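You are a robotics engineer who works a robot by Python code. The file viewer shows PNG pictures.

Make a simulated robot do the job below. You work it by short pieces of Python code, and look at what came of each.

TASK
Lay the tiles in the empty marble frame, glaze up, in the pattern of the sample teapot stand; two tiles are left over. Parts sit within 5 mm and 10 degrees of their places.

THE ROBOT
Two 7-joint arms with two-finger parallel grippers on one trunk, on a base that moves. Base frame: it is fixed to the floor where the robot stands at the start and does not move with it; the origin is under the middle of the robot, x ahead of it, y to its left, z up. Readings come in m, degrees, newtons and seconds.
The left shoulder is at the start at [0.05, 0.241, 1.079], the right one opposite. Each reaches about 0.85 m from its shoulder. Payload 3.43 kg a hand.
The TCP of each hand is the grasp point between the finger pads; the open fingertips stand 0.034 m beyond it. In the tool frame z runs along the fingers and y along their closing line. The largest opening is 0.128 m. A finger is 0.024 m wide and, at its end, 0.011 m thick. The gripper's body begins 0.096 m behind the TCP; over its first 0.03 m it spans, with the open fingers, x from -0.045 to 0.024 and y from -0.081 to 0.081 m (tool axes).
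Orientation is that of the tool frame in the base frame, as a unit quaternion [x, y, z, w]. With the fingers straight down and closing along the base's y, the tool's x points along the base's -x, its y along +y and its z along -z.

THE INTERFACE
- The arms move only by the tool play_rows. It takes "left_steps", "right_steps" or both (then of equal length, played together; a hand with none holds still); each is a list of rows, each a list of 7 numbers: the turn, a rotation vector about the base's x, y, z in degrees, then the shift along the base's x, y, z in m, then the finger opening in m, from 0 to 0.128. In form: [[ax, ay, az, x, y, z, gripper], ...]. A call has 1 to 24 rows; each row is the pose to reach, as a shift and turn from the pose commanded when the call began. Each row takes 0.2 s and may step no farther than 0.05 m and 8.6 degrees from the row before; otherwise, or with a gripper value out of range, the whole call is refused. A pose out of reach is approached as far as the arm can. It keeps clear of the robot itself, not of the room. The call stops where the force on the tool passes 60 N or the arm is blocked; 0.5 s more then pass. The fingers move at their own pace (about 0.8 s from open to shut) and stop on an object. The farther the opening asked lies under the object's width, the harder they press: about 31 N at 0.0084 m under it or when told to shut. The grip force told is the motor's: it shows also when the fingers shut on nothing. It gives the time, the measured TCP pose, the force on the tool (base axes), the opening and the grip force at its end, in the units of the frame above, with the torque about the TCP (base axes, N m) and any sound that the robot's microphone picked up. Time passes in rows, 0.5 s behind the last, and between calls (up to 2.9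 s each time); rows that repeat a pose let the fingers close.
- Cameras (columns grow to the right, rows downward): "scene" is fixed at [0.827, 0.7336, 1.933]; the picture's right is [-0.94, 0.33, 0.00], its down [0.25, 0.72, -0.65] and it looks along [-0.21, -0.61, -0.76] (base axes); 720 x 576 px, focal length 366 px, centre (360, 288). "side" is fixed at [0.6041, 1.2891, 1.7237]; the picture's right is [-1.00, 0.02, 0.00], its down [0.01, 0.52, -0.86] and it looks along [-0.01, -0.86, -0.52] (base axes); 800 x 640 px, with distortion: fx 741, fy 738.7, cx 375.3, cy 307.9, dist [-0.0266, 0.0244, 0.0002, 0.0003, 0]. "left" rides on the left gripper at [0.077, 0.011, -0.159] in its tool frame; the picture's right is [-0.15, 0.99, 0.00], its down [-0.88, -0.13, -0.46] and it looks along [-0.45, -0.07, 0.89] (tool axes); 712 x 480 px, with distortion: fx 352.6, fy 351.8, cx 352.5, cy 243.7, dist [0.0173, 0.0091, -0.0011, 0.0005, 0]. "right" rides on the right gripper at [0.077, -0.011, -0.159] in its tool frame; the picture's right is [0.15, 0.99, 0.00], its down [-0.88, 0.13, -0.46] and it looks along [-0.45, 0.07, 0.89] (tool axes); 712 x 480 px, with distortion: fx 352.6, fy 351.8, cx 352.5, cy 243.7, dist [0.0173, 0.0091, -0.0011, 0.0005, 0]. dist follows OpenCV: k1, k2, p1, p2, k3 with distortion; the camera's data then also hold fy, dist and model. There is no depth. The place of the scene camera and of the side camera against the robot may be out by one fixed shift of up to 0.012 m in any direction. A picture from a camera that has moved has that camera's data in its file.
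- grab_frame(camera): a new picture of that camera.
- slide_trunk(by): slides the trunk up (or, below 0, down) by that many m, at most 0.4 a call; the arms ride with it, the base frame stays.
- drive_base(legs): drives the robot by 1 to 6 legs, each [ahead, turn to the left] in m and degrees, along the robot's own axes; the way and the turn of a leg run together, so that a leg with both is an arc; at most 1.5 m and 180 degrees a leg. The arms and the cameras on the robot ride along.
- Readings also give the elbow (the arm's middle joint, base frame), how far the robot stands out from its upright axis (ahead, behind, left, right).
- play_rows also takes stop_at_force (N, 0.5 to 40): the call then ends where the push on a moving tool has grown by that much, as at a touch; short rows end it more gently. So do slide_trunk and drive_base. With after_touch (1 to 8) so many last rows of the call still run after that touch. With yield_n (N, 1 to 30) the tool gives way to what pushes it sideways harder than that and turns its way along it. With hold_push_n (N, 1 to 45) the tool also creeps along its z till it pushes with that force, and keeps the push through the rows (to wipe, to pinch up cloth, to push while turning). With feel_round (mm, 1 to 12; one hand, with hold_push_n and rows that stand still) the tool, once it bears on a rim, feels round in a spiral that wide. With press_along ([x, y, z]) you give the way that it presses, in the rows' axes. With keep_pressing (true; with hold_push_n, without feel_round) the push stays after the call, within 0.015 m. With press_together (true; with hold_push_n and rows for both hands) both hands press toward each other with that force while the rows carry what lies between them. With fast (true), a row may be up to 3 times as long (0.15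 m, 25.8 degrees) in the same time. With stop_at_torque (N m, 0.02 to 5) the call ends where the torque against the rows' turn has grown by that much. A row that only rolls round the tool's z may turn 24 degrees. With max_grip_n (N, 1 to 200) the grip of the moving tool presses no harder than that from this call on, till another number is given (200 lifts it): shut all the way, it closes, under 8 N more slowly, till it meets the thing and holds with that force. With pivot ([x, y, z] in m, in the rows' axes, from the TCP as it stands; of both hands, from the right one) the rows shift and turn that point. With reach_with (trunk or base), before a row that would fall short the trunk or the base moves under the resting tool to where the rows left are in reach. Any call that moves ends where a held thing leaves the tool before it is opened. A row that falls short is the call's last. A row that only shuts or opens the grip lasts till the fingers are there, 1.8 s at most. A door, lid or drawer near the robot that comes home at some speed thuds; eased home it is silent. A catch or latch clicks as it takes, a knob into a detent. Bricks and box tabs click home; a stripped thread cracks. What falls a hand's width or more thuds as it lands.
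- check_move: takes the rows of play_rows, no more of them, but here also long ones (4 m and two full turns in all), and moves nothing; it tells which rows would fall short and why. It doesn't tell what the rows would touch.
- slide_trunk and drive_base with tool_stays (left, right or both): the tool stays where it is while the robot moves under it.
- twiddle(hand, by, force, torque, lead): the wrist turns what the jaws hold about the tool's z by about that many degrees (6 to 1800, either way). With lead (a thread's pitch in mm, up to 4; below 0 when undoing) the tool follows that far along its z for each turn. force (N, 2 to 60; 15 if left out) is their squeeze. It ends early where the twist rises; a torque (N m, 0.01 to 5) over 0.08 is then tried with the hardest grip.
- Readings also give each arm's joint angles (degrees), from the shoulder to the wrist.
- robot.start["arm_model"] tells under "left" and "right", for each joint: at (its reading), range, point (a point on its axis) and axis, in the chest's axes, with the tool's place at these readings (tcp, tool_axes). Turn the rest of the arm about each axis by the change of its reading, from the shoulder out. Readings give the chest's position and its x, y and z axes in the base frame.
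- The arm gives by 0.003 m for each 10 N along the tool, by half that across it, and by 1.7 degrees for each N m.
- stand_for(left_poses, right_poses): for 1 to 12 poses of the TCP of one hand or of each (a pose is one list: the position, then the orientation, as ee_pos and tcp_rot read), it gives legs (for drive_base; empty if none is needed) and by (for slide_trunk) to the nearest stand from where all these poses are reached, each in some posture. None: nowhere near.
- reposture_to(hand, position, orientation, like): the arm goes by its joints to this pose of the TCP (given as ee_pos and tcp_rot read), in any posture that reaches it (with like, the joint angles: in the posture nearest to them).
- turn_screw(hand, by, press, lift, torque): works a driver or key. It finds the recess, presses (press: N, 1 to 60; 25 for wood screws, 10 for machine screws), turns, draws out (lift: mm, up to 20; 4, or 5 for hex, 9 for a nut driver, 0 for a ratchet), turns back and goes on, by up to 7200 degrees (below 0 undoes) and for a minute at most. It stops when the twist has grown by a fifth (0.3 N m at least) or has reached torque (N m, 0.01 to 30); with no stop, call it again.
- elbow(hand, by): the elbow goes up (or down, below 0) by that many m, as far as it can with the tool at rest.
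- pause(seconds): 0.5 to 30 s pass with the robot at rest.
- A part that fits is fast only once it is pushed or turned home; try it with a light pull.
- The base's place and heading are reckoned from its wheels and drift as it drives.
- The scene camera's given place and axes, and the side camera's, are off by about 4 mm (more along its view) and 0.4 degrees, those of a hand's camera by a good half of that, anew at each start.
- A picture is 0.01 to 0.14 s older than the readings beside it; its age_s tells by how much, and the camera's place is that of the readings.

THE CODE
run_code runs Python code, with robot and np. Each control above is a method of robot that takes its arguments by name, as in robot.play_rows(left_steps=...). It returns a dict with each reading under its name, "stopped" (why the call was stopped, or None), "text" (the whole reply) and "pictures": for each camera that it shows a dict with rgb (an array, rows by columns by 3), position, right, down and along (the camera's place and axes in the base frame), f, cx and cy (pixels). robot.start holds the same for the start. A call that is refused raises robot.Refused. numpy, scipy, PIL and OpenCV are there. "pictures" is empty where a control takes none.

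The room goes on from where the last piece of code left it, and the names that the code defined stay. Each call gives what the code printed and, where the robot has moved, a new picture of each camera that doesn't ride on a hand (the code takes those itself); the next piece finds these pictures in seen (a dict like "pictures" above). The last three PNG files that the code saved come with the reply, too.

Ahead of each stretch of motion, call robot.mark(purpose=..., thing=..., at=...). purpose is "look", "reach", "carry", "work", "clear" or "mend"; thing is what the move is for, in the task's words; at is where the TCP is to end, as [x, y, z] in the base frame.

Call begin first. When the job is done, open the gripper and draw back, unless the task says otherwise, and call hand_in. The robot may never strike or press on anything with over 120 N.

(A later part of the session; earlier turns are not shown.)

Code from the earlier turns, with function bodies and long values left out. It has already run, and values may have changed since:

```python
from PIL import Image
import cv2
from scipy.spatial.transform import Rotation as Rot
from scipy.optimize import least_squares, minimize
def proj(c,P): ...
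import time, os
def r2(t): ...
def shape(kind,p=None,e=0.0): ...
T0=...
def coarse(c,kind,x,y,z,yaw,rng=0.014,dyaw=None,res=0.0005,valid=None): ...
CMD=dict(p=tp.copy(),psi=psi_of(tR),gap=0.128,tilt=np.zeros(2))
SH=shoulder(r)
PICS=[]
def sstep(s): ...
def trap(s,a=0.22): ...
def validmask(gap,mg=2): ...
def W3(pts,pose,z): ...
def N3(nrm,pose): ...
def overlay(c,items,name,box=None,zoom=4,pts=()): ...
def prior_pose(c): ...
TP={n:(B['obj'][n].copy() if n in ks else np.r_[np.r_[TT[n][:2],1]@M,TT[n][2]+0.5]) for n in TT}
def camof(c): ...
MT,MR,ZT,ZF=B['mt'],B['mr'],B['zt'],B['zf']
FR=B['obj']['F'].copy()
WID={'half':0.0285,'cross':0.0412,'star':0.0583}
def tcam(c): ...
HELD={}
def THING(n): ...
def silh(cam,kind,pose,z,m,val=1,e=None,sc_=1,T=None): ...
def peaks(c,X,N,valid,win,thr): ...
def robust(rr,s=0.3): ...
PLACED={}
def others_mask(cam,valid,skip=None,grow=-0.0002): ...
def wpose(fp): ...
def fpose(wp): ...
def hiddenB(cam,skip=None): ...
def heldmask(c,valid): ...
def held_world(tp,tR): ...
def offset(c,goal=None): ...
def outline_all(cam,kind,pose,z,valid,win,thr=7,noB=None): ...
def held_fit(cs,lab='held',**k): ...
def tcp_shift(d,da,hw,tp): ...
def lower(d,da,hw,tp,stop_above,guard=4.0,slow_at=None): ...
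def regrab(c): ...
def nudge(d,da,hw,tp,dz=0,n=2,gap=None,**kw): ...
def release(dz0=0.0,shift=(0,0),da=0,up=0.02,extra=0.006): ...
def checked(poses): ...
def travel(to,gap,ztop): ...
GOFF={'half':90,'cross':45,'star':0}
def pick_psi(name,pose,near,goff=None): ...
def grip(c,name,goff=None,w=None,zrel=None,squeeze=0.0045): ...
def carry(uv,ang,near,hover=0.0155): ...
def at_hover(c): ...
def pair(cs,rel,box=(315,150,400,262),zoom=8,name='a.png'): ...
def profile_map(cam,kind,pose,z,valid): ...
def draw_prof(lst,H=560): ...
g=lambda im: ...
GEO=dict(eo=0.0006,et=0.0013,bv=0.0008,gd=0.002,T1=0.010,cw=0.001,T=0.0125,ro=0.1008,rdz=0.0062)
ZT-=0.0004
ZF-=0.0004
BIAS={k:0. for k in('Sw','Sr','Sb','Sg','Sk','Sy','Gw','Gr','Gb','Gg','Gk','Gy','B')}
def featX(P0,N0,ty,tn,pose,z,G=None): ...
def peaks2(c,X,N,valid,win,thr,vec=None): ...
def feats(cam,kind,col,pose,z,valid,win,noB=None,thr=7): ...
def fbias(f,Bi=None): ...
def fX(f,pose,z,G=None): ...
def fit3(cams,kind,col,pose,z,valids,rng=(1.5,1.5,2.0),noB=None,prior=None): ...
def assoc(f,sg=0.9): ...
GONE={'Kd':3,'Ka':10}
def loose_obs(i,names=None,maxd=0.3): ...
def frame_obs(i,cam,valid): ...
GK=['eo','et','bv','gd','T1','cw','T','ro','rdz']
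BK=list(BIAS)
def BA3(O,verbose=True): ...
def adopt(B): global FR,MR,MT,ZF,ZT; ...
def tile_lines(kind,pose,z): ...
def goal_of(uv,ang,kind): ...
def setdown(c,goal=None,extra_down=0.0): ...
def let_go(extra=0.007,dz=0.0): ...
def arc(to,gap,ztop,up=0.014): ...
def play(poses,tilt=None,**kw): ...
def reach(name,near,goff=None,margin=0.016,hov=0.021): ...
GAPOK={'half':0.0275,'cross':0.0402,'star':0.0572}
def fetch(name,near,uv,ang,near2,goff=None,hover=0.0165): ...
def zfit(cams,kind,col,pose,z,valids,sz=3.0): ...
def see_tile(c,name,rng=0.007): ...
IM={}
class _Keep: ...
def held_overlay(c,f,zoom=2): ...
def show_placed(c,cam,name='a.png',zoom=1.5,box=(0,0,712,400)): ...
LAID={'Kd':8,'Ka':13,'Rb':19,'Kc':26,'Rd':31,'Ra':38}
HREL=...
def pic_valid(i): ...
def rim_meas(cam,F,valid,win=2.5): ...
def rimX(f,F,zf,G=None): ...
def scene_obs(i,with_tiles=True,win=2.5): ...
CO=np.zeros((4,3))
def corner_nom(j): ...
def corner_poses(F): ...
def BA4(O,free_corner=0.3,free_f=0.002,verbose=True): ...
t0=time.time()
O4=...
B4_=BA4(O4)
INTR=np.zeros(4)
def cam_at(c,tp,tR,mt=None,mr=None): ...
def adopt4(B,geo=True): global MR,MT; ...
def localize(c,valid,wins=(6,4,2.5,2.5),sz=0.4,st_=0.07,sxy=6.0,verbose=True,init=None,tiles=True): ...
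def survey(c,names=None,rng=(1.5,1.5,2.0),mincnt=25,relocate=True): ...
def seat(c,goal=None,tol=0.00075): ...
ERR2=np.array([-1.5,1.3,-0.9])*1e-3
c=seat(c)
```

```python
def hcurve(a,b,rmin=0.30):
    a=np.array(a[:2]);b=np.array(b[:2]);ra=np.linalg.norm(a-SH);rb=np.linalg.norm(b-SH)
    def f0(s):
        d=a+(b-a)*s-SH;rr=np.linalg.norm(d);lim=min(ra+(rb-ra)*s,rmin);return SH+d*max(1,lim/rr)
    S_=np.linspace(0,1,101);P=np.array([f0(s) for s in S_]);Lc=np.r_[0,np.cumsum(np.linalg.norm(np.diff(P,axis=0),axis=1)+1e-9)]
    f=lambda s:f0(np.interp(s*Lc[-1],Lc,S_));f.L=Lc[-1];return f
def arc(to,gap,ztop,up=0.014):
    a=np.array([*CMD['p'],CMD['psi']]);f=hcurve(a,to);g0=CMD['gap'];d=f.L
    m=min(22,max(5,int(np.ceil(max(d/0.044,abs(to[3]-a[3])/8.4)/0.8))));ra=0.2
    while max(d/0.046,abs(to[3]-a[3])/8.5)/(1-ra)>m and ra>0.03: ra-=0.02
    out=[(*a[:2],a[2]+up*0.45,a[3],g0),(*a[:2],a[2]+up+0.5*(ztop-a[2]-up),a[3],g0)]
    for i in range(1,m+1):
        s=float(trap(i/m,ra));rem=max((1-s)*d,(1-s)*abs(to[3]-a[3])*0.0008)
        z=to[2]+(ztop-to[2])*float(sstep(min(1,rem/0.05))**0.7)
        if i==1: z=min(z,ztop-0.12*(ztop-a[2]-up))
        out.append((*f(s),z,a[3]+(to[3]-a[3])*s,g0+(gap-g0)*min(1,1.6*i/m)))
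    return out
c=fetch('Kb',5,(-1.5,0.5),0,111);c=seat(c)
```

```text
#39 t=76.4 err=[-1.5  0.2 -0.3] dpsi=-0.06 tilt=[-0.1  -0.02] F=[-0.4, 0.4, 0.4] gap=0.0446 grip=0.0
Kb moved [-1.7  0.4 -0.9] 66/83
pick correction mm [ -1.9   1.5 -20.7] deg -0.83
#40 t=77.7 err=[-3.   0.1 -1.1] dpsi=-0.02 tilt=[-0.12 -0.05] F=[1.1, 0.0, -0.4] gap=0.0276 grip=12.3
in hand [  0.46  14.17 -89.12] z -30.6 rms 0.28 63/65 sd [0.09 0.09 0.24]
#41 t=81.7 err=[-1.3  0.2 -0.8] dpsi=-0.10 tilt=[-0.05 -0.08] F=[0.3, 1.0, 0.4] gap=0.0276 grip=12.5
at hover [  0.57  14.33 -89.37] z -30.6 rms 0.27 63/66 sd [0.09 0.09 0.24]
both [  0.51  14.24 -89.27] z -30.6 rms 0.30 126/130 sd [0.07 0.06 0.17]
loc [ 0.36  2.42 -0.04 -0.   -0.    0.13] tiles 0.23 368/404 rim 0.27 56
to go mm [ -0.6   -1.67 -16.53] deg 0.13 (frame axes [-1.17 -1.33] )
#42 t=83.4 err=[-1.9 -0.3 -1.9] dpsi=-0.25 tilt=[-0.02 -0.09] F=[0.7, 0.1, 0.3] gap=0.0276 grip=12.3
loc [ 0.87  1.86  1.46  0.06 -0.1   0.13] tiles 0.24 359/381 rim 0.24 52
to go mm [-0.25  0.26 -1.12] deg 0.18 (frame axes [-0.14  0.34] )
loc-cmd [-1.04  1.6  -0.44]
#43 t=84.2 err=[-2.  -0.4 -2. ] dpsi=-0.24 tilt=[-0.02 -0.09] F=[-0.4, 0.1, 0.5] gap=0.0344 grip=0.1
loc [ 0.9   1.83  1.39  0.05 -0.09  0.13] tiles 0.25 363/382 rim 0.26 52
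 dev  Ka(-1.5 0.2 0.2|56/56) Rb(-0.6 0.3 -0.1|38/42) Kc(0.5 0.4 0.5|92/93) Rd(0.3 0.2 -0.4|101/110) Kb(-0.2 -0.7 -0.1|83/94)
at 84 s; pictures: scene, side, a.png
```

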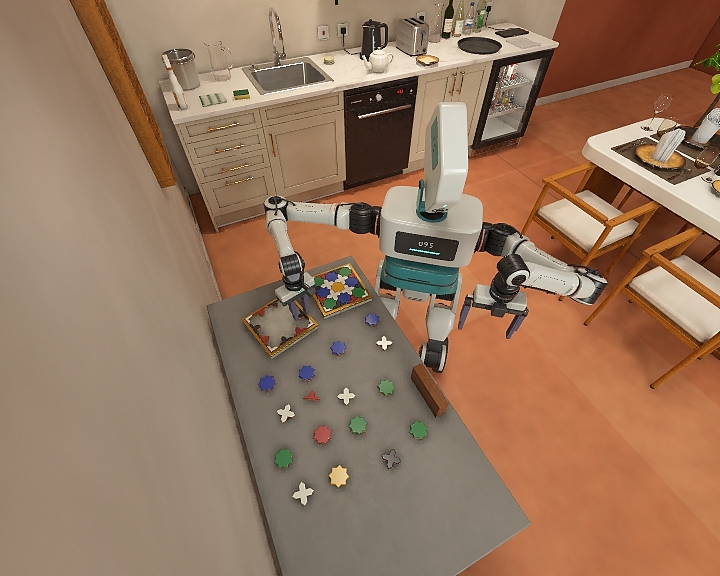

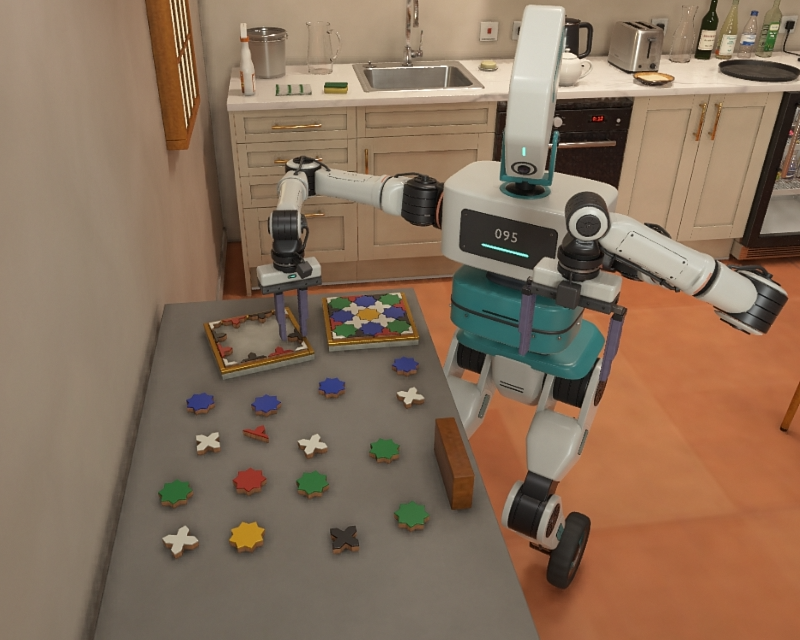

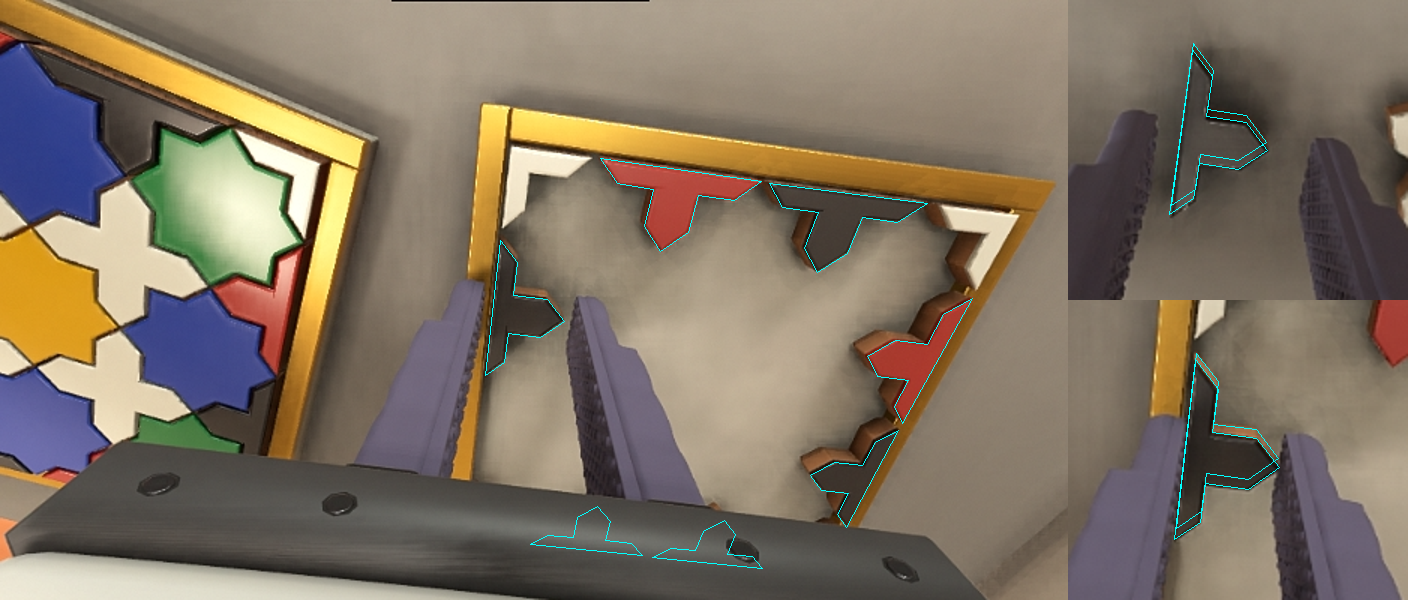

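```python
SLOTS={}
for u in(-1,0,1):
    for v in(-1,0,1): SLOTS[(u,v)]=('star',0)
for u in(-.5,.5):
    for v in(-.5,.5): SLOTS[(u,v)]=('cross',0)
    SLOTS[(u,1.5)]=('half',-90);SLOTS[(u,-1.5)]=('half',90);SLOTS[(1.5,u)]=('half',180);SLOTS[(-1.5,u)]=('half',0)
for j in range(4): SLOTS[tuple(np.round(corner_nom(j)[:2]/0.06,1).tolist())]=('quarter',90*j)
POLY={k:shape(kd,0.06,0)@r2(a).T+np.array(k)*0.06 for k,(kd,a) in SLOTS.items()}
CON=[]
for k,P in POLY.items():
    for i in range(len(P)):
        a,b=P[i],P[(i+1)%len(P)];t=(b-a)/np.linalg.norm(b-a);n=np.array([t[1],-t[0]])
        if SLOTS[k][0]=='star':
            o=[k2 for k2,P2 in POLY.items() if k2!=k and cv2.pointPolygonTest((P2*1e3).astype(np.float32),tuple(((a+b)/2+n*0.001)*1e3),False)>0]
            for p_ in(a,b): CON.append((k,o[0],p_,n,1.5))
        elif SLOTS[k][0]=='half' and np.linalg.norm(b-a)>0.05:
            for p_ in(a,b): CON.append((k,None,p_,n,1.4))
def disp(k,dv,p_):
    r_=(p_-np.array(k)*0.06)*1e3;return dv[:2]+np.radians(dv[2])*np.array([-r_[1],r_[0]])
def gaps(D): return np.array([g+n@((disp(b,D[b],p_) if b else 0)-disp(a,D[a],p_)) for a,b,p_,n,g in CON])
def fixed_devs(over={}):
    F={tuple(D['uv']):(over.get(n,D['pose'])-np.r_[np.array(D['uv'])*0.06,D['ang']])*[1e3,1e3,1] for n,D in PLACED.items()}
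    for j in range(4): F[tuple(np.round(corner_nom(j)[:2]/0.06,1).tolist())]=CO[j]*[1e3,1e3,1]
    return F
def plan_goals(over={},only=None,tau=0.35):
    F=fixed_devs(over);free=[k for k in SLOTS if k not in F];Z={k:F.get(k,np.zeros(3)) for k in SLOTS}
    g0=gaps(Z);A=[]
    for k in free:
        for e in np.eye(3): A.append(gaps({**Z,k:e})-g0)
    A=np.array(A).T;act=np.abs(A).sum(1)>0
    if only is not None: i=free.index(only);act=np.abs(A[:,3*i:3*i+3]).sum(1)>0
    s=minimize(lambda x:(np.exp(-(g0+A@x)[act]/tau).sum()*100+0.01*x@x,-(A[act].T@np.exp(-(g0+A@x)[act]/tau))*100/tau+0.02*x),np.zeros(A.shape[1]),jac=True,method='BFGS');g=g0+A@s.x
    return {k:(s.x[3*i:3*i+3],g[np.abs(A[:,3*i:3*i+3]).sum(1)>0].min()) for i,k in enumerate(free)}
def show_goals(**k):
    G=plan_goals(**k);print({k:(np.round(v[0],1).tolist(),round(float(v[1]),2)) for k,v in G.items()});return G
def goal_for(uv,over={}):
    x,m=plan_goals(over)[tuple(uv)];print('goal',np.round(x,2),'least joint %.2f'%m);return np.r_[np.array(uv)*0.06,SLOTS[tuple(uv)][1]]+x*[1e-3,1e-3,1]
G=show_goals()
c=fetch('Wa',117,(-0.5,0.5),0,66);c=seat(c,goal_for((-0.5,0.5)))
```

```text
{(-1, -1): ([-0.0, -0.3, -0.2], 1.17), (-1, 0): ([-0.2, -0.6, 0.1], 1.3), (-1, 1): ([-0.4, -0.3, 0.1], 1.16), (0, -1): ([0.3, -0.6, 0.1], 1.37), (0, 0): ([-0.0, -0.3, 0.4], 1.41), (0, 1): ([-0.8, -0.2, 0.5], 1.01), (1, -1): ([0.5, 0.0, 0.4], 0.86), (1, 0): ([0.2, 0.1, 0.3], 1.53), (1, 1): ([-0.3, 0.1, 0.2], 1.25), (-0.5, -0.5): ([0.1, -0.5, 0.1], 1.29), (-0.5, 0.5): ([-0.4, -0.5, 0.4], 1.26), (-1.5, -0.5): ([-0.3, -0.5, 0.0], 1.05), (0.5, -0.5): ([0.2, -0.2, 0.4], 1.49), (0.5, 0.5): ([-0.2, -0.0, 0.4], 1.46)}
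#44 t=87.2 err=[-2.   1.9 -3.2] dpsi=0.08 tilt=[ 0.22 -0.18] F=[-0.2, -0.4, -1.2] gap=0.0572 grip=0.1
Wa moved [ 0.7 -1.3  0.1] 127/128
pick correction mm [  1.2  -1.8 -17.8] deg 0.13
#45 t=88.9 err=[-0.8  0.3 -2.5] dpsi=0.04 tilt=[ 0.18 -0.12] F=[0.8, -0.5, 0.4] gap=0.0407 grip=10.7
in hand [   1.82   -0.38 -135.  ] z -31.4 rms 0.24 112/114 sd [0.06 0.07 0.17]
#46 t=91.8 err=[-2.6  1.8 -0.8] dpsi=-0.16 tilt=[ 0.32 -0.17] F=[0.6, -1.1, -0.5] gap=0.0404 grip=12.7
at hover [   1.84   -0.18 -135.05] z -31.4 rms 0.34 101/113 sd [0.06 0.07 0.18]
both [   1.83   -0.3  -135.04] z -31.4 rms 0.29 209/226 sd [0.04 0.05 0.13]
goal [-0.39 -0.46  0.36] least joint 1.26
loc [ 1.05  1.35 -0.24 -0.06  0.03  0.15] tiles 0.38 473/606 rim 0.43 116
to go mm [ -0.42  -2.59 -16.32] deg 0.47 (frame axes [-1.35 -2.25] )
#47 t=93.5 err=[-1.2  0.5 -0.8] dpsi=-0.13 tilt=[-0.03 -0.08] F=[-1.0, -0.7, -0.4] gap=0.0404 grip=12.2
loc [ 0.44  1.61  0.42 -0.06  0.01  0.07] tiles 0.38 497/602 rim 0.41 109
to go mm [-0.5   0.26 -1.27] deg 0.04 (frame axes [-0.37  0.43] )
loc-cmd [-0.74  2.07 -0.41]
#48 t=94.3 err=[-1.2  0.5 -0.8] dpsi=-0.13 tilt=[-0.03 -0.06] F=[-0.1, 0.3, 0.9] gap=0.0477 grip=0.1
loc [ 0.44  1.59  0.44 -0.06  0.01  0.07] tiles 0.34 503/593 rim 0.37 109
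 dev  Ka(-1.6 0.2 0.2|79/80) Rb(-0.6 0.1 -0.1|76/78) Kc(0.4 0.2 0.5|103/103) Rd(0.5 0.2 -0.2|105/105) Ra(0.9 -0.1 0.2|86/89) Wa(-1.0 -0.9 0.4|113/128)
at 94 s; pictures: scene, side, a.png
```

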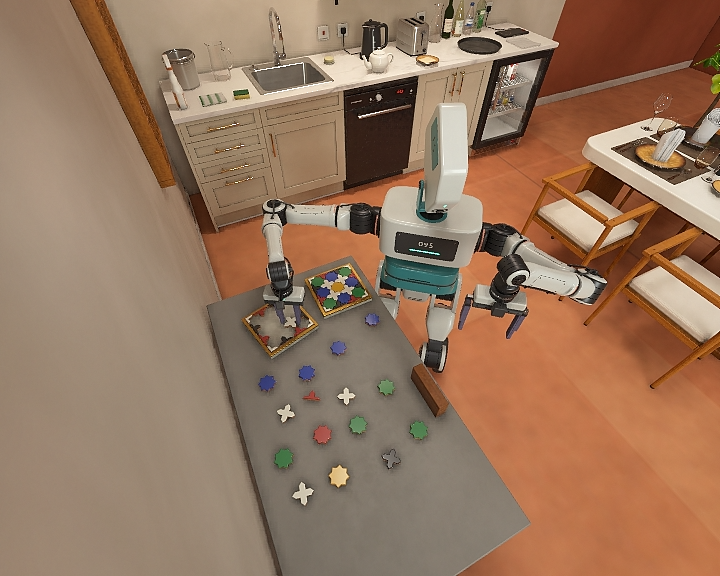

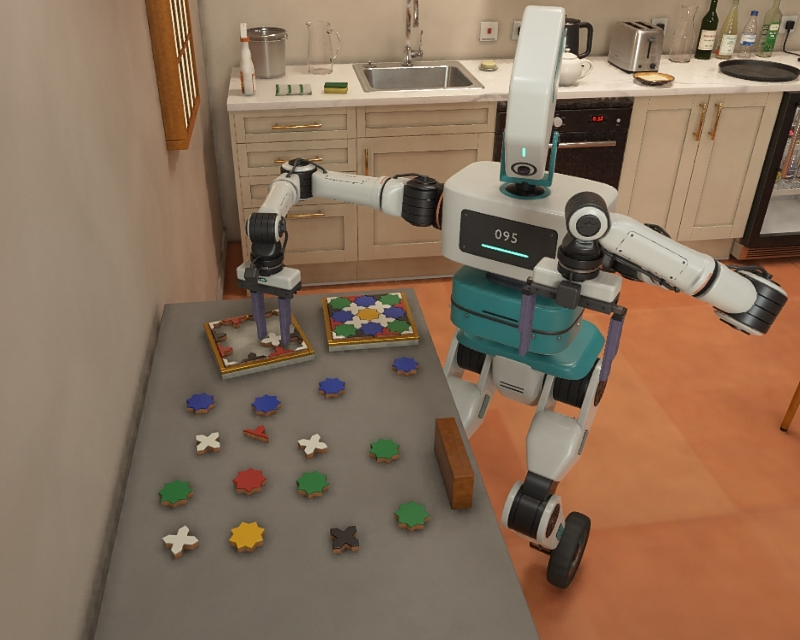

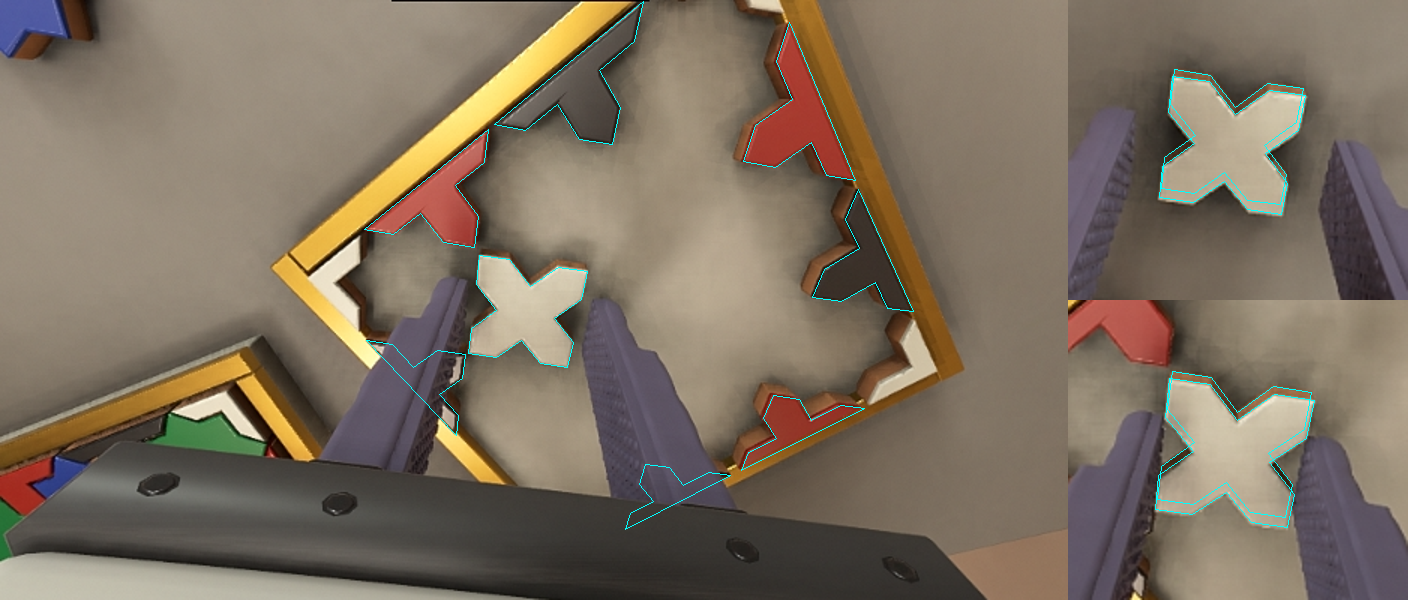

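```python
c=fetch('Rc',-25,(-1.5,-0.5),0,111);c=seat(c,goal_for((-1.5,-0.5)))
```

```text
#49 t=98.0 err=[-2.9  0.9 -1.2] dpsi=-0.25 tilt=[-0.32 -0.33] F=[-0.3, 0.5, -0.6] gap=0.0456 grip=0.0
Rc moved [-2.8 -0.3  0.2] 80/95
pick correction mm [ -1.1   0.2 -19.8] deg 0.46
#50 t=99.3 err=[-2.4  1.1 -0.4] dpsi=-0.23 tilt=[-0.38 -0.16] F=[0.8, -0.2, 0.3] gap=0.0277 grip=9.7
in hand [  0.13  14.38 -89.43] z -31.4 rms 0.29 61/67 sd [0.1  0.09 0.25]
#51 t=104.2 err=[-1.4 -1.4  0.3] dpsi=-0.24 tilt=[0.   0.14] F=[-0.1, -0.4, -0.5] gap=0.0277 grip=12.1
at hover [  0.14  14.52 -89.28] z -31.4 rms 0.25 64/67 sd [0.09 0.09 0.25]
both [  0.16  14.45 -89.36] z -31.4 rms 0.26 121/134 sd [0.07 0.06 0.18]
goal [-0.46 -0.77  0.1 ] least joint 0.89
loc [-0.54  2.18 -0.72  0.01 -0.06 -0.  ] tiles 0.33 480/589 rim 0.34 94
to go mm [  0.41  -0.86 -16.97] deg 0.32 (frame axes [ 0.06 -0.95] )
#52 t=105.9 err=[-2.4  0.5 -1.1] dpsi=-0.13 tilt=[0.02 0.11] F=[-0.5, 0.2, 0.2] gap=0.0277 grip=12.3
loc [ 0.6   1.46 -0.17  0.01 -0.08  0.07] tiles 0.34 448/539 rim 0.19 85
to go mm [ 0.02 -0.84 -0.04] deg -0.22 (frame axes [-0.29 -0.79] )
#53 t=106.3 err=[-2.  -0.9 -0.5] dpsi=0.16 tilt=[0.16 0.13] F=[0.5, 0.3, -1.0] gap=0.0277 grip=11.8
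loc [-0.35  2.7  -0.67  0.01 -0.04 -0.  ] tiles 0.36 434/535 rim 0.19 86
to go mm [ 0.51  0.14 -0.16] deg -0.19 (frame axes [ 0.53 -0.05] )
loc-cmd [-2.32  1.76 -1.17]
#54 t=107.1 err=[-3.5 -0.6 -1. ] dpsi=0.10 tilt=[0.12 0.16] F=[-0.8, -0.1, 0.0] gap=0.0347 grip=0.1
loc [ 0.81  1.44 -0.26  0.01 -0.06  0.05] tiles 0.33 456/533 rim 0.16 85
 dev  Ka(-1.5 0.2 0.1|57/57) Rb(-0.5 0.2 -0.4|25/26) Kc(0.5 0.2 0.4|108/109) Rd(0.4 0.3 -0.4|89/99) Ra(0.9 0.0 0.2|65/71) Kb(-0.1 -0.6 -0.5|61/81) Wa(-0.8 -0.7 0.4|106/107) Rc(-2.3 -1.3 -0.2|72/93)
at 107 s; pictures: scene, side, a.png
```

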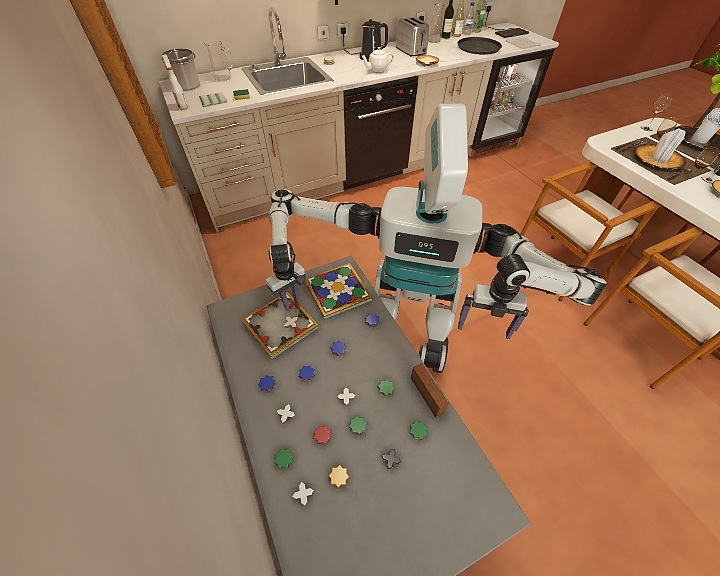

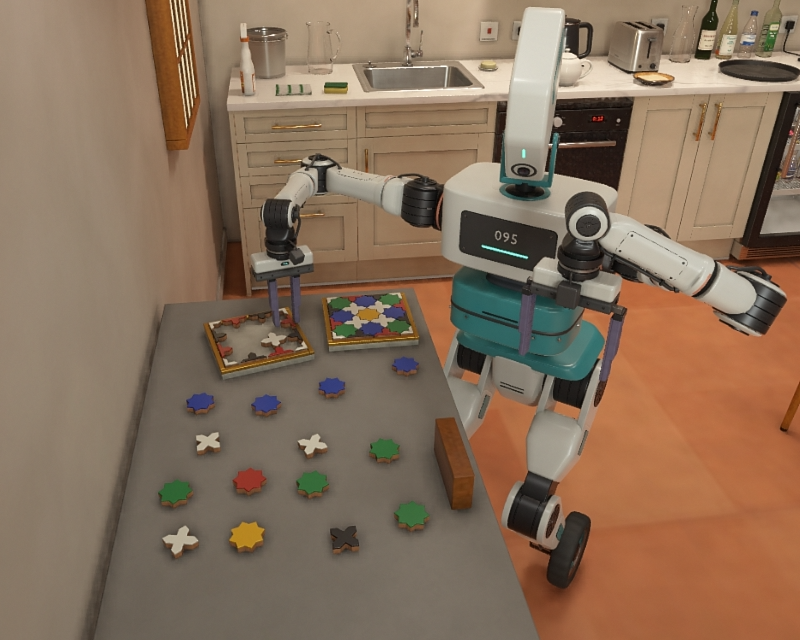

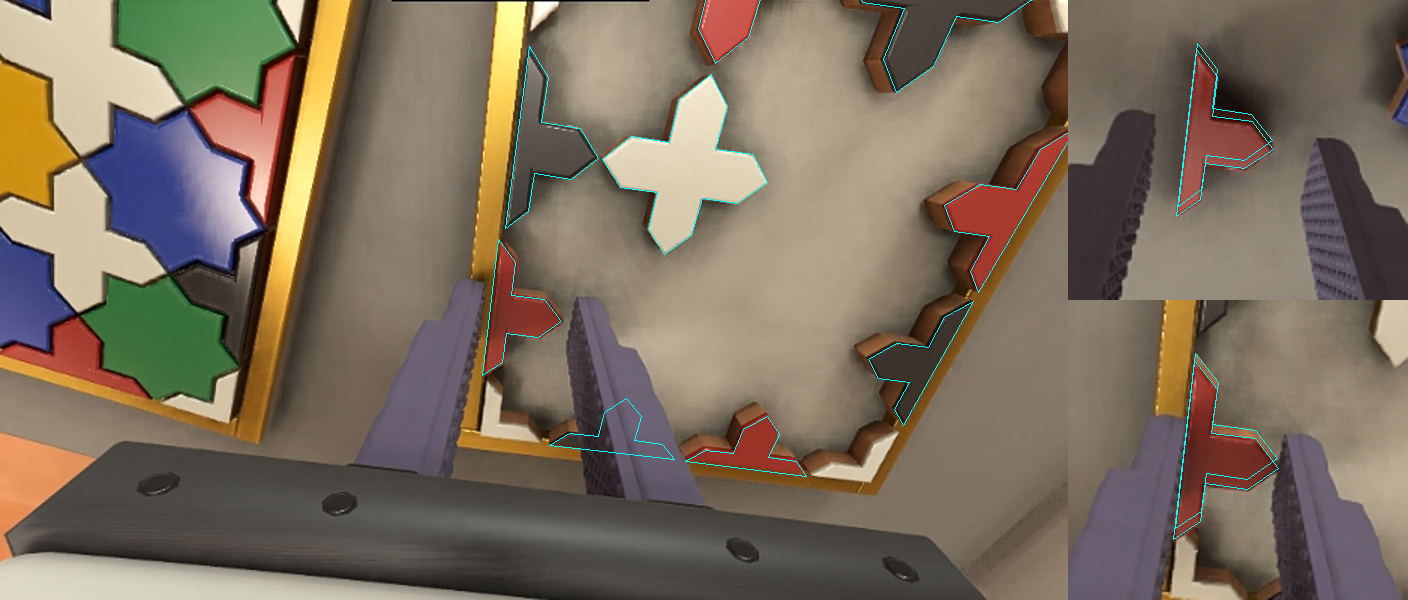

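```python
PLACED['Rc']['pose']=np.array([-0.0905,-0.031,0.])
O4=[f for f in O4 if f['pic'] not in(0,1,2,8)]
for i in (41,43,46,48,51,54): O4+=scene_obs(i)
def dev_of(n,p_): return np.round((p_-np.r_[np.array(PLACED[n]['uv'])*0.06,PLACED[n]['ang']])*[1e3,1e3,1],2)
for n in('Ra','Kb','Rc','Wa','Kd'): print(n,[(f['pic'],dev_of(n,fpose(f['pose'])).tolist(),f['cnt'],f['tot']) for f in O4 if f['name']==n])
cam=cam_at(c,*c['loc']);f=[f for f in O4 if f['name']=='Rc'][-1]
overlay(cam,tile_lines('half',f['pose'],ZF)+tile_lines('half',wpose(PLACED['Kb']['pose']),ZF),'a.png',box=(300,110,400,300),zoom=6)
```

```text
Ra [(38, [0.94, -0.86, 0.18], 61, 70), (46, [0.77, -0.0, -0.04], 94, 99), (48, [0.85, -0.07, 0.13], 85, 89), (51, [0.83, 0.04, 0.14], 74, 85), (54, [0.86, 0.03, 0.17], 64, 71)]
Kb [(43, [-0.18, -0.69, -0.07], 83, 94), (51, [-0.09, -0.64, -0.37], 63, 74), (54, [-0.14, -0.64, -0.28], 62, 81)]
Rc [(54, [-2.28, -1.31, -0.15], 72, 93)]
Wa [(48, [-1.03, -0.94, 0.37], 113, 128), (51, [-0.78, -0.74, 0.42], 83, 84), (54, [-0.81, -0.7, 0.41], 105, 107)]
Kd [(11, [-0.04, -0.51, 0.25], 81, 86), (13, [-0.05, -0.56, 0.14], 80, 86), (16, [-0.16, -0.52, 0.25], 105, 111), (19, [-0.14, -0.55, 0.27], 101, 111), (22, [-0.17, -0.59, 0.19], 88, 93), (26, [-0.1, -0.52, 0.39], 81, 91), (34, [0.07, -1.76, 0.17], 61, 73), (35, [-0.56, -0.01, -0.08], 68, 74), (38, [-0.44, -0.25, 0.09], 66, 73)]
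at 107 s; pictures: a.png
```

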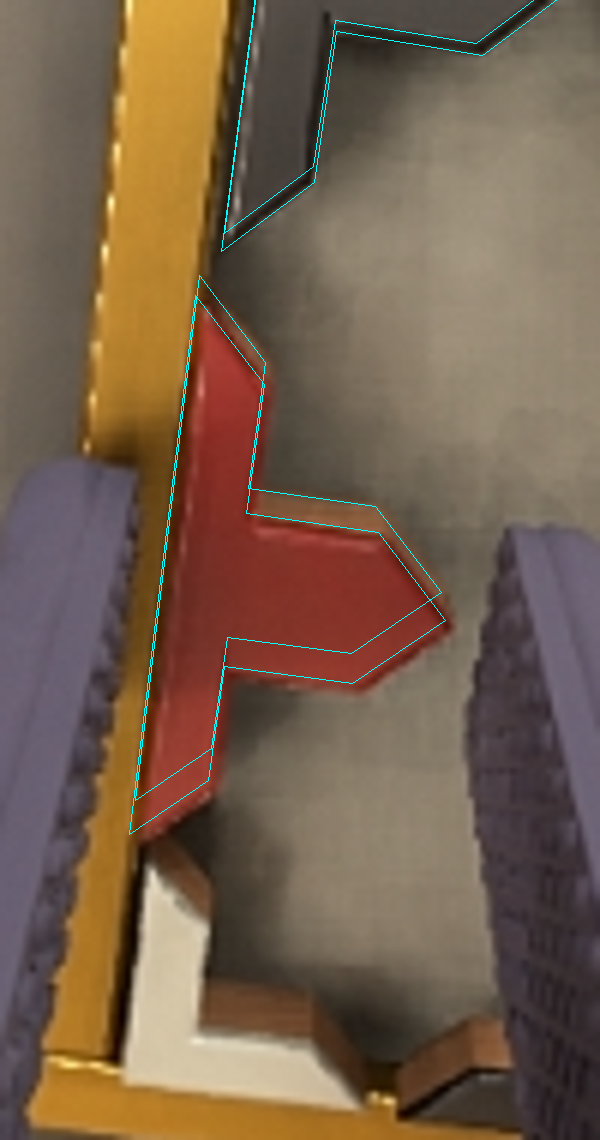

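```python
_feats=feats
def feats(cam,kind,col,pose,z,valid,win,noB=None,thr=7):
    f=_feats(cam,kind,col,pose,z,valid,win,noB,thr)
    if kind=='half' and (noB is not None or z<0):
        k=~((f['N0'][:,0]<-0.99)&(f['tn']>-0.3))
        f={a:(b[k] if isinstance(b,np.ndarray) else b) for a,b in f.items()}
    return f
PLACED['Ra']['good']=np.array([0.03085,-0.09,90.1]);PLACED['Kb']['good']=PLACED['Kb']['pose']
ids=sorted({f['pic'] for f in O4});O4=[]
for i in ids: O4+=scene_obs(i)
for n in('Ra','Kb','Rc','Kd'): print(n,[(f['pic'],dev_of(n,fpose(f['pose'])).tolist(),f['cnt'],f['tot']) for f in O4 if f['name']==n])
INTR0=INTR.copy()
def BA4b(O,verbose=False):
    B=BA4(O,verbose=verbose);print('intr',np.round(B['intr'],2),'px %.2f'%(1.48*np.median(abs(np.concatenate(B['RR'])))),{n:dev_of(n,v).tolist() for n,v in B['obj'].items() if n in PLACED});return B
B4_=BA4b(O4);adopt4(B4_);G=show_goals()
cam=cam_at(c,*c['loc']);overlay(cam,tile_lines('half',wpose(PLACED['Rc']['pose']),ZF),'a.png',box=(310,150,400,270),zoom=6)
```

```text
Ra [(38, [0.97, -0.17, 0.13], 43, 47), (46, [0.77, -0.01, -0.01], 95, 99), (48, [0.85, -0.06, 0.15], 85, 89), (51, [0.83, 0.04, 0.14], 74, 85), (54, [0.86, 0.03, 0.17], 64, 71)]
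Kb [(43, [-0.45, -0.64, -0.04], 57, 59), (51, [-0.37, -0.65, -0.13], 38, 39), (54, [-0.47, -0.67, -0.14], 45, 46)]
Rc [(54, [-1.52, -1.68, -0.03], 52, 58)]
Kd [(11, [-0.17, -0.55, 0.08], 83, 86), (13, [-0.22, -0.58, 0.14], 80, 86), (16, [-0.21, -0.53, 0.24], 111, 111), (19, [-0.21, -0.54, 0.24], 107, 110), (22, [-0.29, -0.56, 0.11], 89, 93), (26, [-0.25, -0.56, 0.25], 89, 91), (34, [-0.23, -0.53, 0.08], 41, 42), (35, [-0.23, -0.77, 0.21], 43, 43), (38, [-0.13, -0.81, 0.3], 43, 43)]
intr [ 0.19 -0.12 -0.34  0.11] px 0.20 {'Ka': [-1.5, 0.15, 0.19], 'Kb': [-0.51, -0.65, -0.08], 'Kc': [0.43, 0.26, 0.37], 'Kd': [-0.19, -0.59, 0.23], 'Ra': [0.85, 0.06, 0.04], 'Rb': [-0.62, 0.17, -0.12], 'Rc': [-1.51, -1.65, 0.13], 'Rd': [0.4, 0.27, -0.31], 'Wa': [-0.88, -0.75, 0.39]}
{(-1, -1): ([-0.1, -0.7, 0.3], 0.6), (-1, 0): ([-0.7, -1.0, 0.2], 1.2), (-1, 1): ([-0.5, -0.4, -0.3], 1.05), (0, -1): ([0.2, -0.3, 0.5], 1.22), (0, 0): ([-0.3, -0.3, 0.6], 1.32), (0, 1): ([-1.0, -0.3, 0.3], 1.04), (1, -1): ([0.4, 0.2, 0.1], 1.07), (1, 0): ([0.1, 0.2, 0.3], 1.44), (1, 1): ([-0.4, 0.2, 0.2], 1.25), (-0.5, -0.5): ([-0.2, -0.6, 0.5], 1.24), (0.5, -0.5): ([0.1, -0.0, 0.5], 1.38), (0.5, 0.5): ([-0.4, -0.0, 0.5], 1.42)}
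at 107 s; pictures: a.png
```

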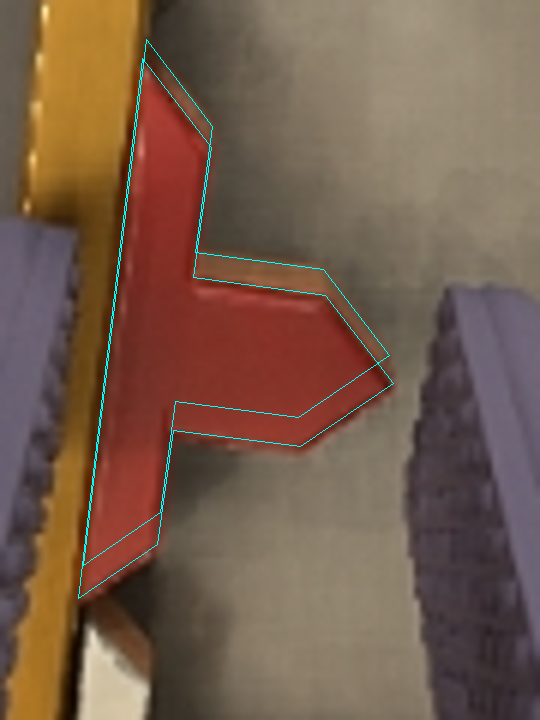

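```python
p0=CMD['p'].copy();s=np.array([0.0002,0.0014,0.0002]);ps=CMD['psi']
robot.mark(purpose='mend',thing='red half cross tile',at=[float(v) for v in p0+s])
c=play([(*p0,ps,0.0245),(*(p0+s),ps,0.0245),(*(p0+s),ps,0.0245),(*(p0+s),ps,0.0245),(*(p0+s),ps,0.0347)])
PLACED['Rc'].pop('good');PLACED['Rc']['pose']=np.array([-0.0907,-0.0305,0.]);LAID['Rc']=len(PICS)-1;O4=[f for f in O4 if f['name']!='Rc']
cam,o=survey(c);print(np.round((c['loc'][0]-CMD['p'])*1e3,2));G=show_goals()
```

```text
#55 t=109.1 err=[-2.5 -0.1 -1.5] dpsi=0.21 tilt=[0.14 0.04] F=[-0.5, -0.4, -0.5] gap=0.0347 grip=0.0
loc [ 0.62  1.77 -0.09  0.03  0.01 -0.05] tiles 0.20 648/697 rim 0.21 85
 dev  Ka(-1.5 0.2 0.1|64/65) Rb(-0.5 0.2 -0.5|29/29) Kc(0.5 0.3 0.4|107/109) Rd(0.4 0.3 -0.4|93/101) Ra(0.9 0.1 0.3|58/66) Kb(-0.5 -0.6 -0.1|38/39) Wa(-0.8 -0.7 0.5|102/104) Rc(0.2 0.4 0.0|53/60)
[-1.9   1.63 -1.55]
{(-1, -1): ([-0.1, -0.2, -0.3], 1.27), (-1, 0): ([-0.2, -0.3, 0.1], 0.62), (-1, 1): ([-0.5, -0.4, -0.3], 1.05), (0, -1): ([0.2, -0.3, 0.4], 1.26), (0, 0): ([-0.2, -0.2, 0.5], 1.21), (0, 1): ([-1.0, -0.3, 0.3], 1.04), (1, -1): ([0.4, 0.2, 0.1], 1.07), (1, 0): ([0.1, 0.2, 0.3], 1.46), (1, 1): ([-0.3, 0.2, 0.2], 1.24), (-0.5, -0.5): ([-0.0, -0.3, 0.1], 1.27), (0.5, -0.5): ([0.1, 0.0, 0.4], 1.38), (0.5, 0.5): ([-0.3, -0.0, 0.5], 1.38)}
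at 109 s; pictures: scene, side
```

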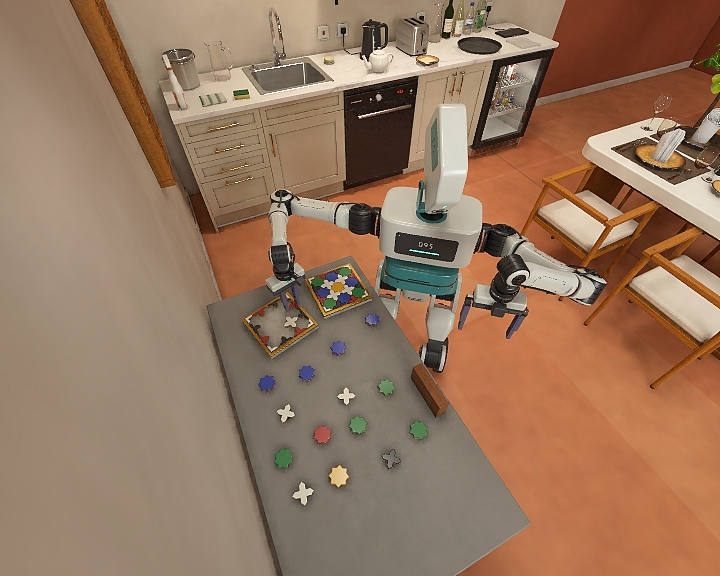

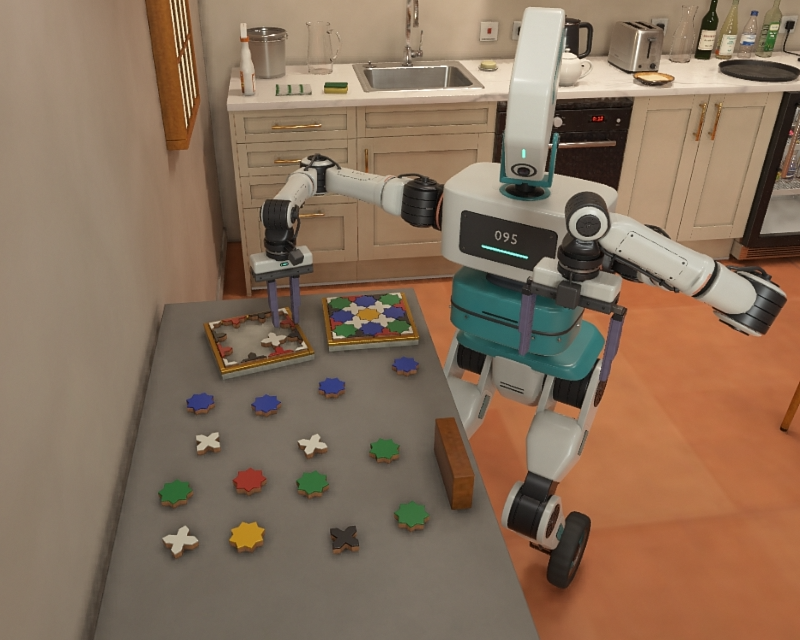

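```python
PLACED['Rc']['good']=PLACED['Rc']['pose'].copy()
def seat(c,goal=None,tol=0.0009):
    goal=goal_of(HELD['uv'],HELD['ang'],HELD['kind']) if goal is None else goal.copy()
    goal[:2]-=r2(CMD['psi']-FR[2])@[0.00015,0]
    d,da,hw,tp=offset(c,goal);assert np.linalg.norm(d[:2])<0.005 and abs(da)<3 and c['locok']>20
    e=(tp-CMD['p']-ERR2);print('e',np.round(e*1e3,2));d=d+0.65*np.clip(e,-0.002,0.002)
    c=lower(d,da,hw,tp,0.0007,guard=5)
    d,da,hw,tp=offset(c,goal);assert np.linalg.norm(d[:2])<0.003 and abs(da)<2
    e=(tp-CMD['p']-ERR2);print('e',np.round(e*1e3,2));d=d+0.3*e
    if not(np.linalg.norm(d[:2])<tol and abs(da)<0.8 and d[2]>-0.0016):
        c=nudge(d*[0.75,0.75,1],da,hw,tp,dz=min(0,d[2]+0.0007),n=2);d,da,hw,tp=offset(c,goal)
    n=HELD['name'];HREL[n]=(HELD['rel'].copy(),HELD['z'])
    c=let_go();LAID[n]=len(PICS)-1;cam,o=survey(c);print('e',np.round((c['loc'][0]-CMD['p']-ERR2)*1e3,2));show_placed(c,cam);return c
ERR2=np.array([-1.6,1.5,-0.9])*1e-3;ERR=ERR2.copy()
c=fetch('Wb',119,(-0.5,-0.5),0,156);c=seat(c,goal_for((-0.5,-0.5)));G=show_goals()
```

```text
#56 t=112.5 err=[-1.9  0.4  1.2] dpsi=0.07 tilt=[-0.07 -0.08] F=[-0.6, -0.5, -0.7] gap=0.0571 grip=0.0
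Wb moved [-0.4 -0.9 -0.2] 129/129
pick correction mm [ -0.1   0.2 -22.2] deg -0.21
#57 t=113.8 err=[-3.4  0.1 -0.7] dpsi=-0.12 tilt=[ 0.03 -0.09] F=[-0.4, -1.1, -0.3] gap=0.0406 grip=11.1
in hand [  -1.07   -0.58 -135.18] z -30.1 rms 0.11 107/108 sd [0.06 0.07 0.18]
#58 t=117.1 err=[-3.4  1.5 -1.2] dpsi=-0.09 tilt=[-0.16 -0.02] F=[-0.3, -0.1, 0.4] gap=0.0406 grip=12.3
at hover [  -1.12   -0.73 -135.04] z -30.1 rms 0.28 93/106 sd [0.06 0.08 0.2 ]
both [  -1.1    -0.63 -135.15] z -30.1 rms 0.17 199/214 sd [0.04 0.06 0.13]
goal [-0.03 -0.29  0.1 ] least joint 1.27
loc [-0.2   0.7  -0.31  0.   -0.01  0.02] tiles 0.20 668/736 rim 0.42 115
to go mm [  2.25  -1.1  -15.93] deg 0.15 (frame axes [ 1.69 -1.86] )
e [-2.    0.71 -0.57]
#59 t=118.8 err=[-2.7  1.3 -0.1] dpsi=-0.25 tilt=[-0.33 -0.08] F=[-1.2, 1.1, -0.6] gap=0.0406 grip=12.5
loc [-0.04  0.3  -0.66  0.   -0.03 -0.03] tiles 0.22 660/718 rim 0.52 110
to go mm [ 0.45  0.22 -1.03] deg 0.21 (frame axes [0.5  0.03] )
e [-1.12  0.06  0.13]
#60 t=120.0 err=[-2.7  1.4 -0.1] dpsi=-0.25 tilt=[-0.31 -0.07] F=[-0.5, 0.8, 0.5] gap=0.0475 grip=0.0
loc [-0.1   0.27 -0.63  0.01 -0.04 -0.03] tiles 0.22 654/719 rim 0.48 109
 dev  Ka(-1.4 0.0 0.2|101/103) Rb(-0.6 0.2 0.1|96/105) Rd(0.3 0.2 -0.5|81/88) Ra(0.7 -0.1 -0.2|59/61) Kb(-0.5 -0.6 -0.1|43/46) Wa(-0.8 -0.7 0.3|105/107) Rc(0.2 0.4 -0.1|42/43) Wb(-0.5 -0.2 -0.2|118/128)
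e [-1.15  0.14  0.22]
{(-1, -1): ([-0.2, -0.2, -0.2], 1.08), (-1, 0): ([-0.3, -0.2, 0.1], 0.62), (-1, 1): ([-0.5, -0.4, -0.3], 1.05), (0, -1): ([-0.0, -0.2, 0.5], 1.3), (0, 0): ([-0.3, -0.3, 0.4], 1.24), (0, 1): ([-1.0, -0.3, 0.3], 1.05), (1, -1): ([0.4, 0.2, 0.1], 1.08), (1, 0): ([0.1, 0.2, 0.3], 1.44), (1, 1): ([-0.4, 0.2, 0.2], 1.25), (0.5, -0.5): ([0.0, -0.0, 0.4], 1.37), (0.5, 0.5): ([-0.4, -0.0, 0.5], 1.41)}
at 120 s; pictures: scene, side, a.png
```

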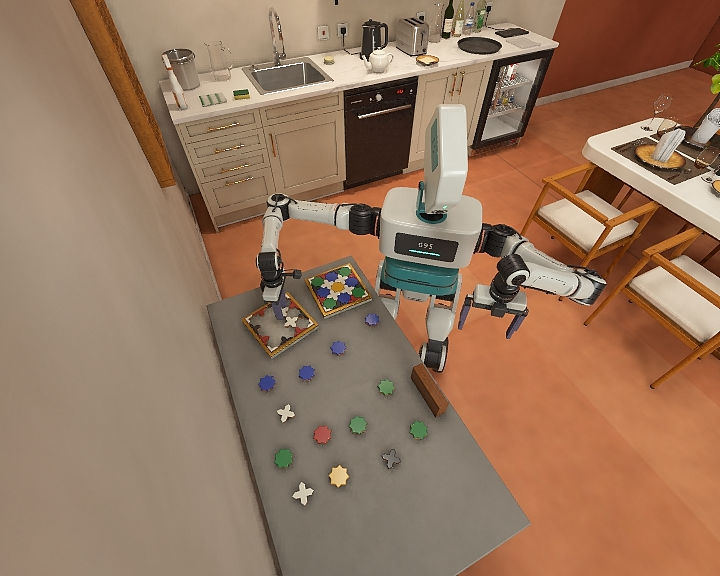

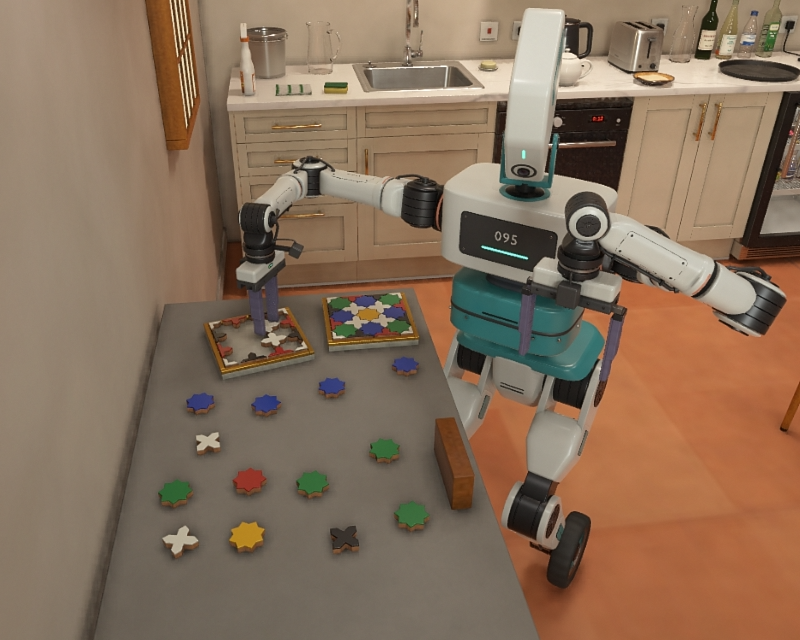

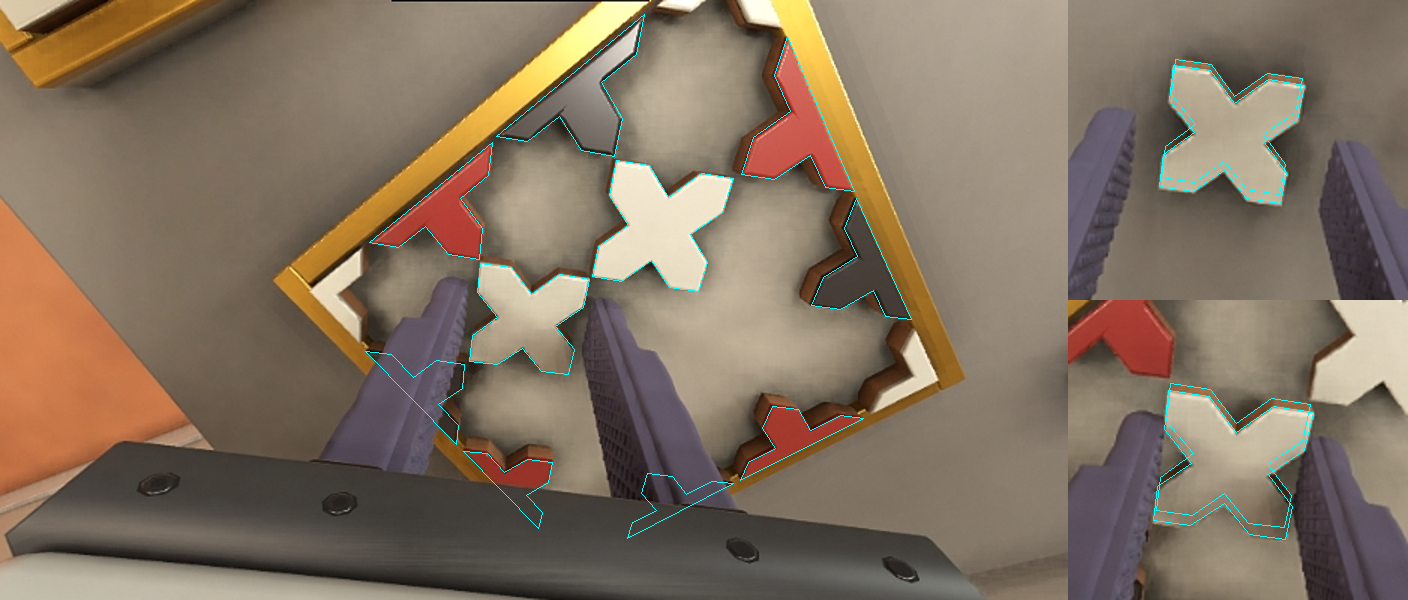

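```python
PLACED['Wb']['good']=PLACED['Wb']['pose'].copy()
GOFF['star']=22.5;WID['star']=0.0532;GAPOK['star']=0.0522
c=fetch('Ga',130,(-1,-1),0,134,hover=0.017)
def star_goal(c,over=None):
    uv=tuple(HELD['uv']);x,m=plan_goals(over or {},only=uv)[uv];print('goal',np.round(x,2),'least joint %.2f'%m)
    return np.r_[np.array(uv)*0.06,0]+x*[1e-3,1e-3,1]
def joints_now(hw):
    uv=tuple(HELD['uv']);fp=fpose(hw);dv=(fp-np.r_[np.array(uv)*0.06,0])*[1e3,1e3,1];dv[2]=(dv[2]+22.5)%45-22.5
    F=fixed_devs();Z={k:F.get(k,np.zeros(3)) for k in SLOTS};Z[uv]=dv;g=gaps(Z)
    return min(x for x,(a,b,*_) in zip(g,CON) if a==uv and b in F)
G_=star_goal(c);d,da,hw,tp=offset(c,G_);cam,o=survey(c,relocate=False);show_placed(c,cam)
e=tp-CMD['p']-ERR2;print('e',np.round(e*1e3,2),'least joint now %.2f'%joints_now(hw))
print(zfit([tcam(k) for k in HELD['pics']],'star','g',HELD['rel'],HELD['z'],[validmask(k['gap'],1) for k in HELD['pics']]))
```

```text
#61 t=123.9 err=[-2.7  1.9 -2.5] dpsi=-0.10 tilt=[ 0.05 -0.07] F=[-0.5, -0.3, 0.4] gap=0.0693 grip=0.0
Ga moved [ 0.  -0.6  0.2] 103/107
pick correction mm [  1.   -1.  -18.5] deg 0.35
#62 t=126.0 err=[-2.2 -0.6 -1.6] dpsi=0.17 tilt=[ 0.45 -0.03] F=[0.6, 0.3, 2.6] gap=0.0526 grip=12.3
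in hand [   1.81   -0.61 -112.91] z -31.4 rms 0.21 91/97 sd [0.06 0.08 0.19]
#63 t=129.9 err=[-1.8 -0.1  0.2] dpsi=0.13 tilt=[ 0.03 -0.15] F=[-0.3, -0.4, -0.9] gap=0.0526 grip=12.4
at hover [   1.82   -0.59 -112.97] z -31.4 rms 0.18 92/98 sd [0.06 0.08 0.19]
both [   1.81   -0.6  -112.95] z -31.4 rms 0.19 181/194 sd [0.04 0.06 0.14]
goal [-0.2  -0.19 -0.16] least joint 1.08
loc [ 0.57  1.17 -0.23  0.02 -0.02 -0.02] tiles 0.19 633/661 rim 0.40 69
to go mm [ -0.5    0.23 -17.82] deg -0.22 (frame axes [-0.38  0.39] )
 dev  Kd(-0.3 -0.7 0.6|26/26) Ka(-1.4 0.1 0.1|101/103) Rb(-0.7 0.2 0.2|35/36) Kc(0.5 0.3 0.3|96/97) Rd(0.4 0.3 -0.3|95/99) Kb(-0.6 -0.8 -0.2|29/32) Wa(-0.8 -0.7 0.4|92/94) Rc(0.2 0.4 -0.1|30/33) Wb(-0.5 -0.1 0.0|70/70)
e [ 0.38 -0.4   0.82] least joint now 0.74
(array([   0.0016,   -0.0006, -112.9216,   -0.032 ]), array([0.1317, 0.0675, 0.1469, 0.3686]))
at 130 s; pictures: scene, side, a.png
```

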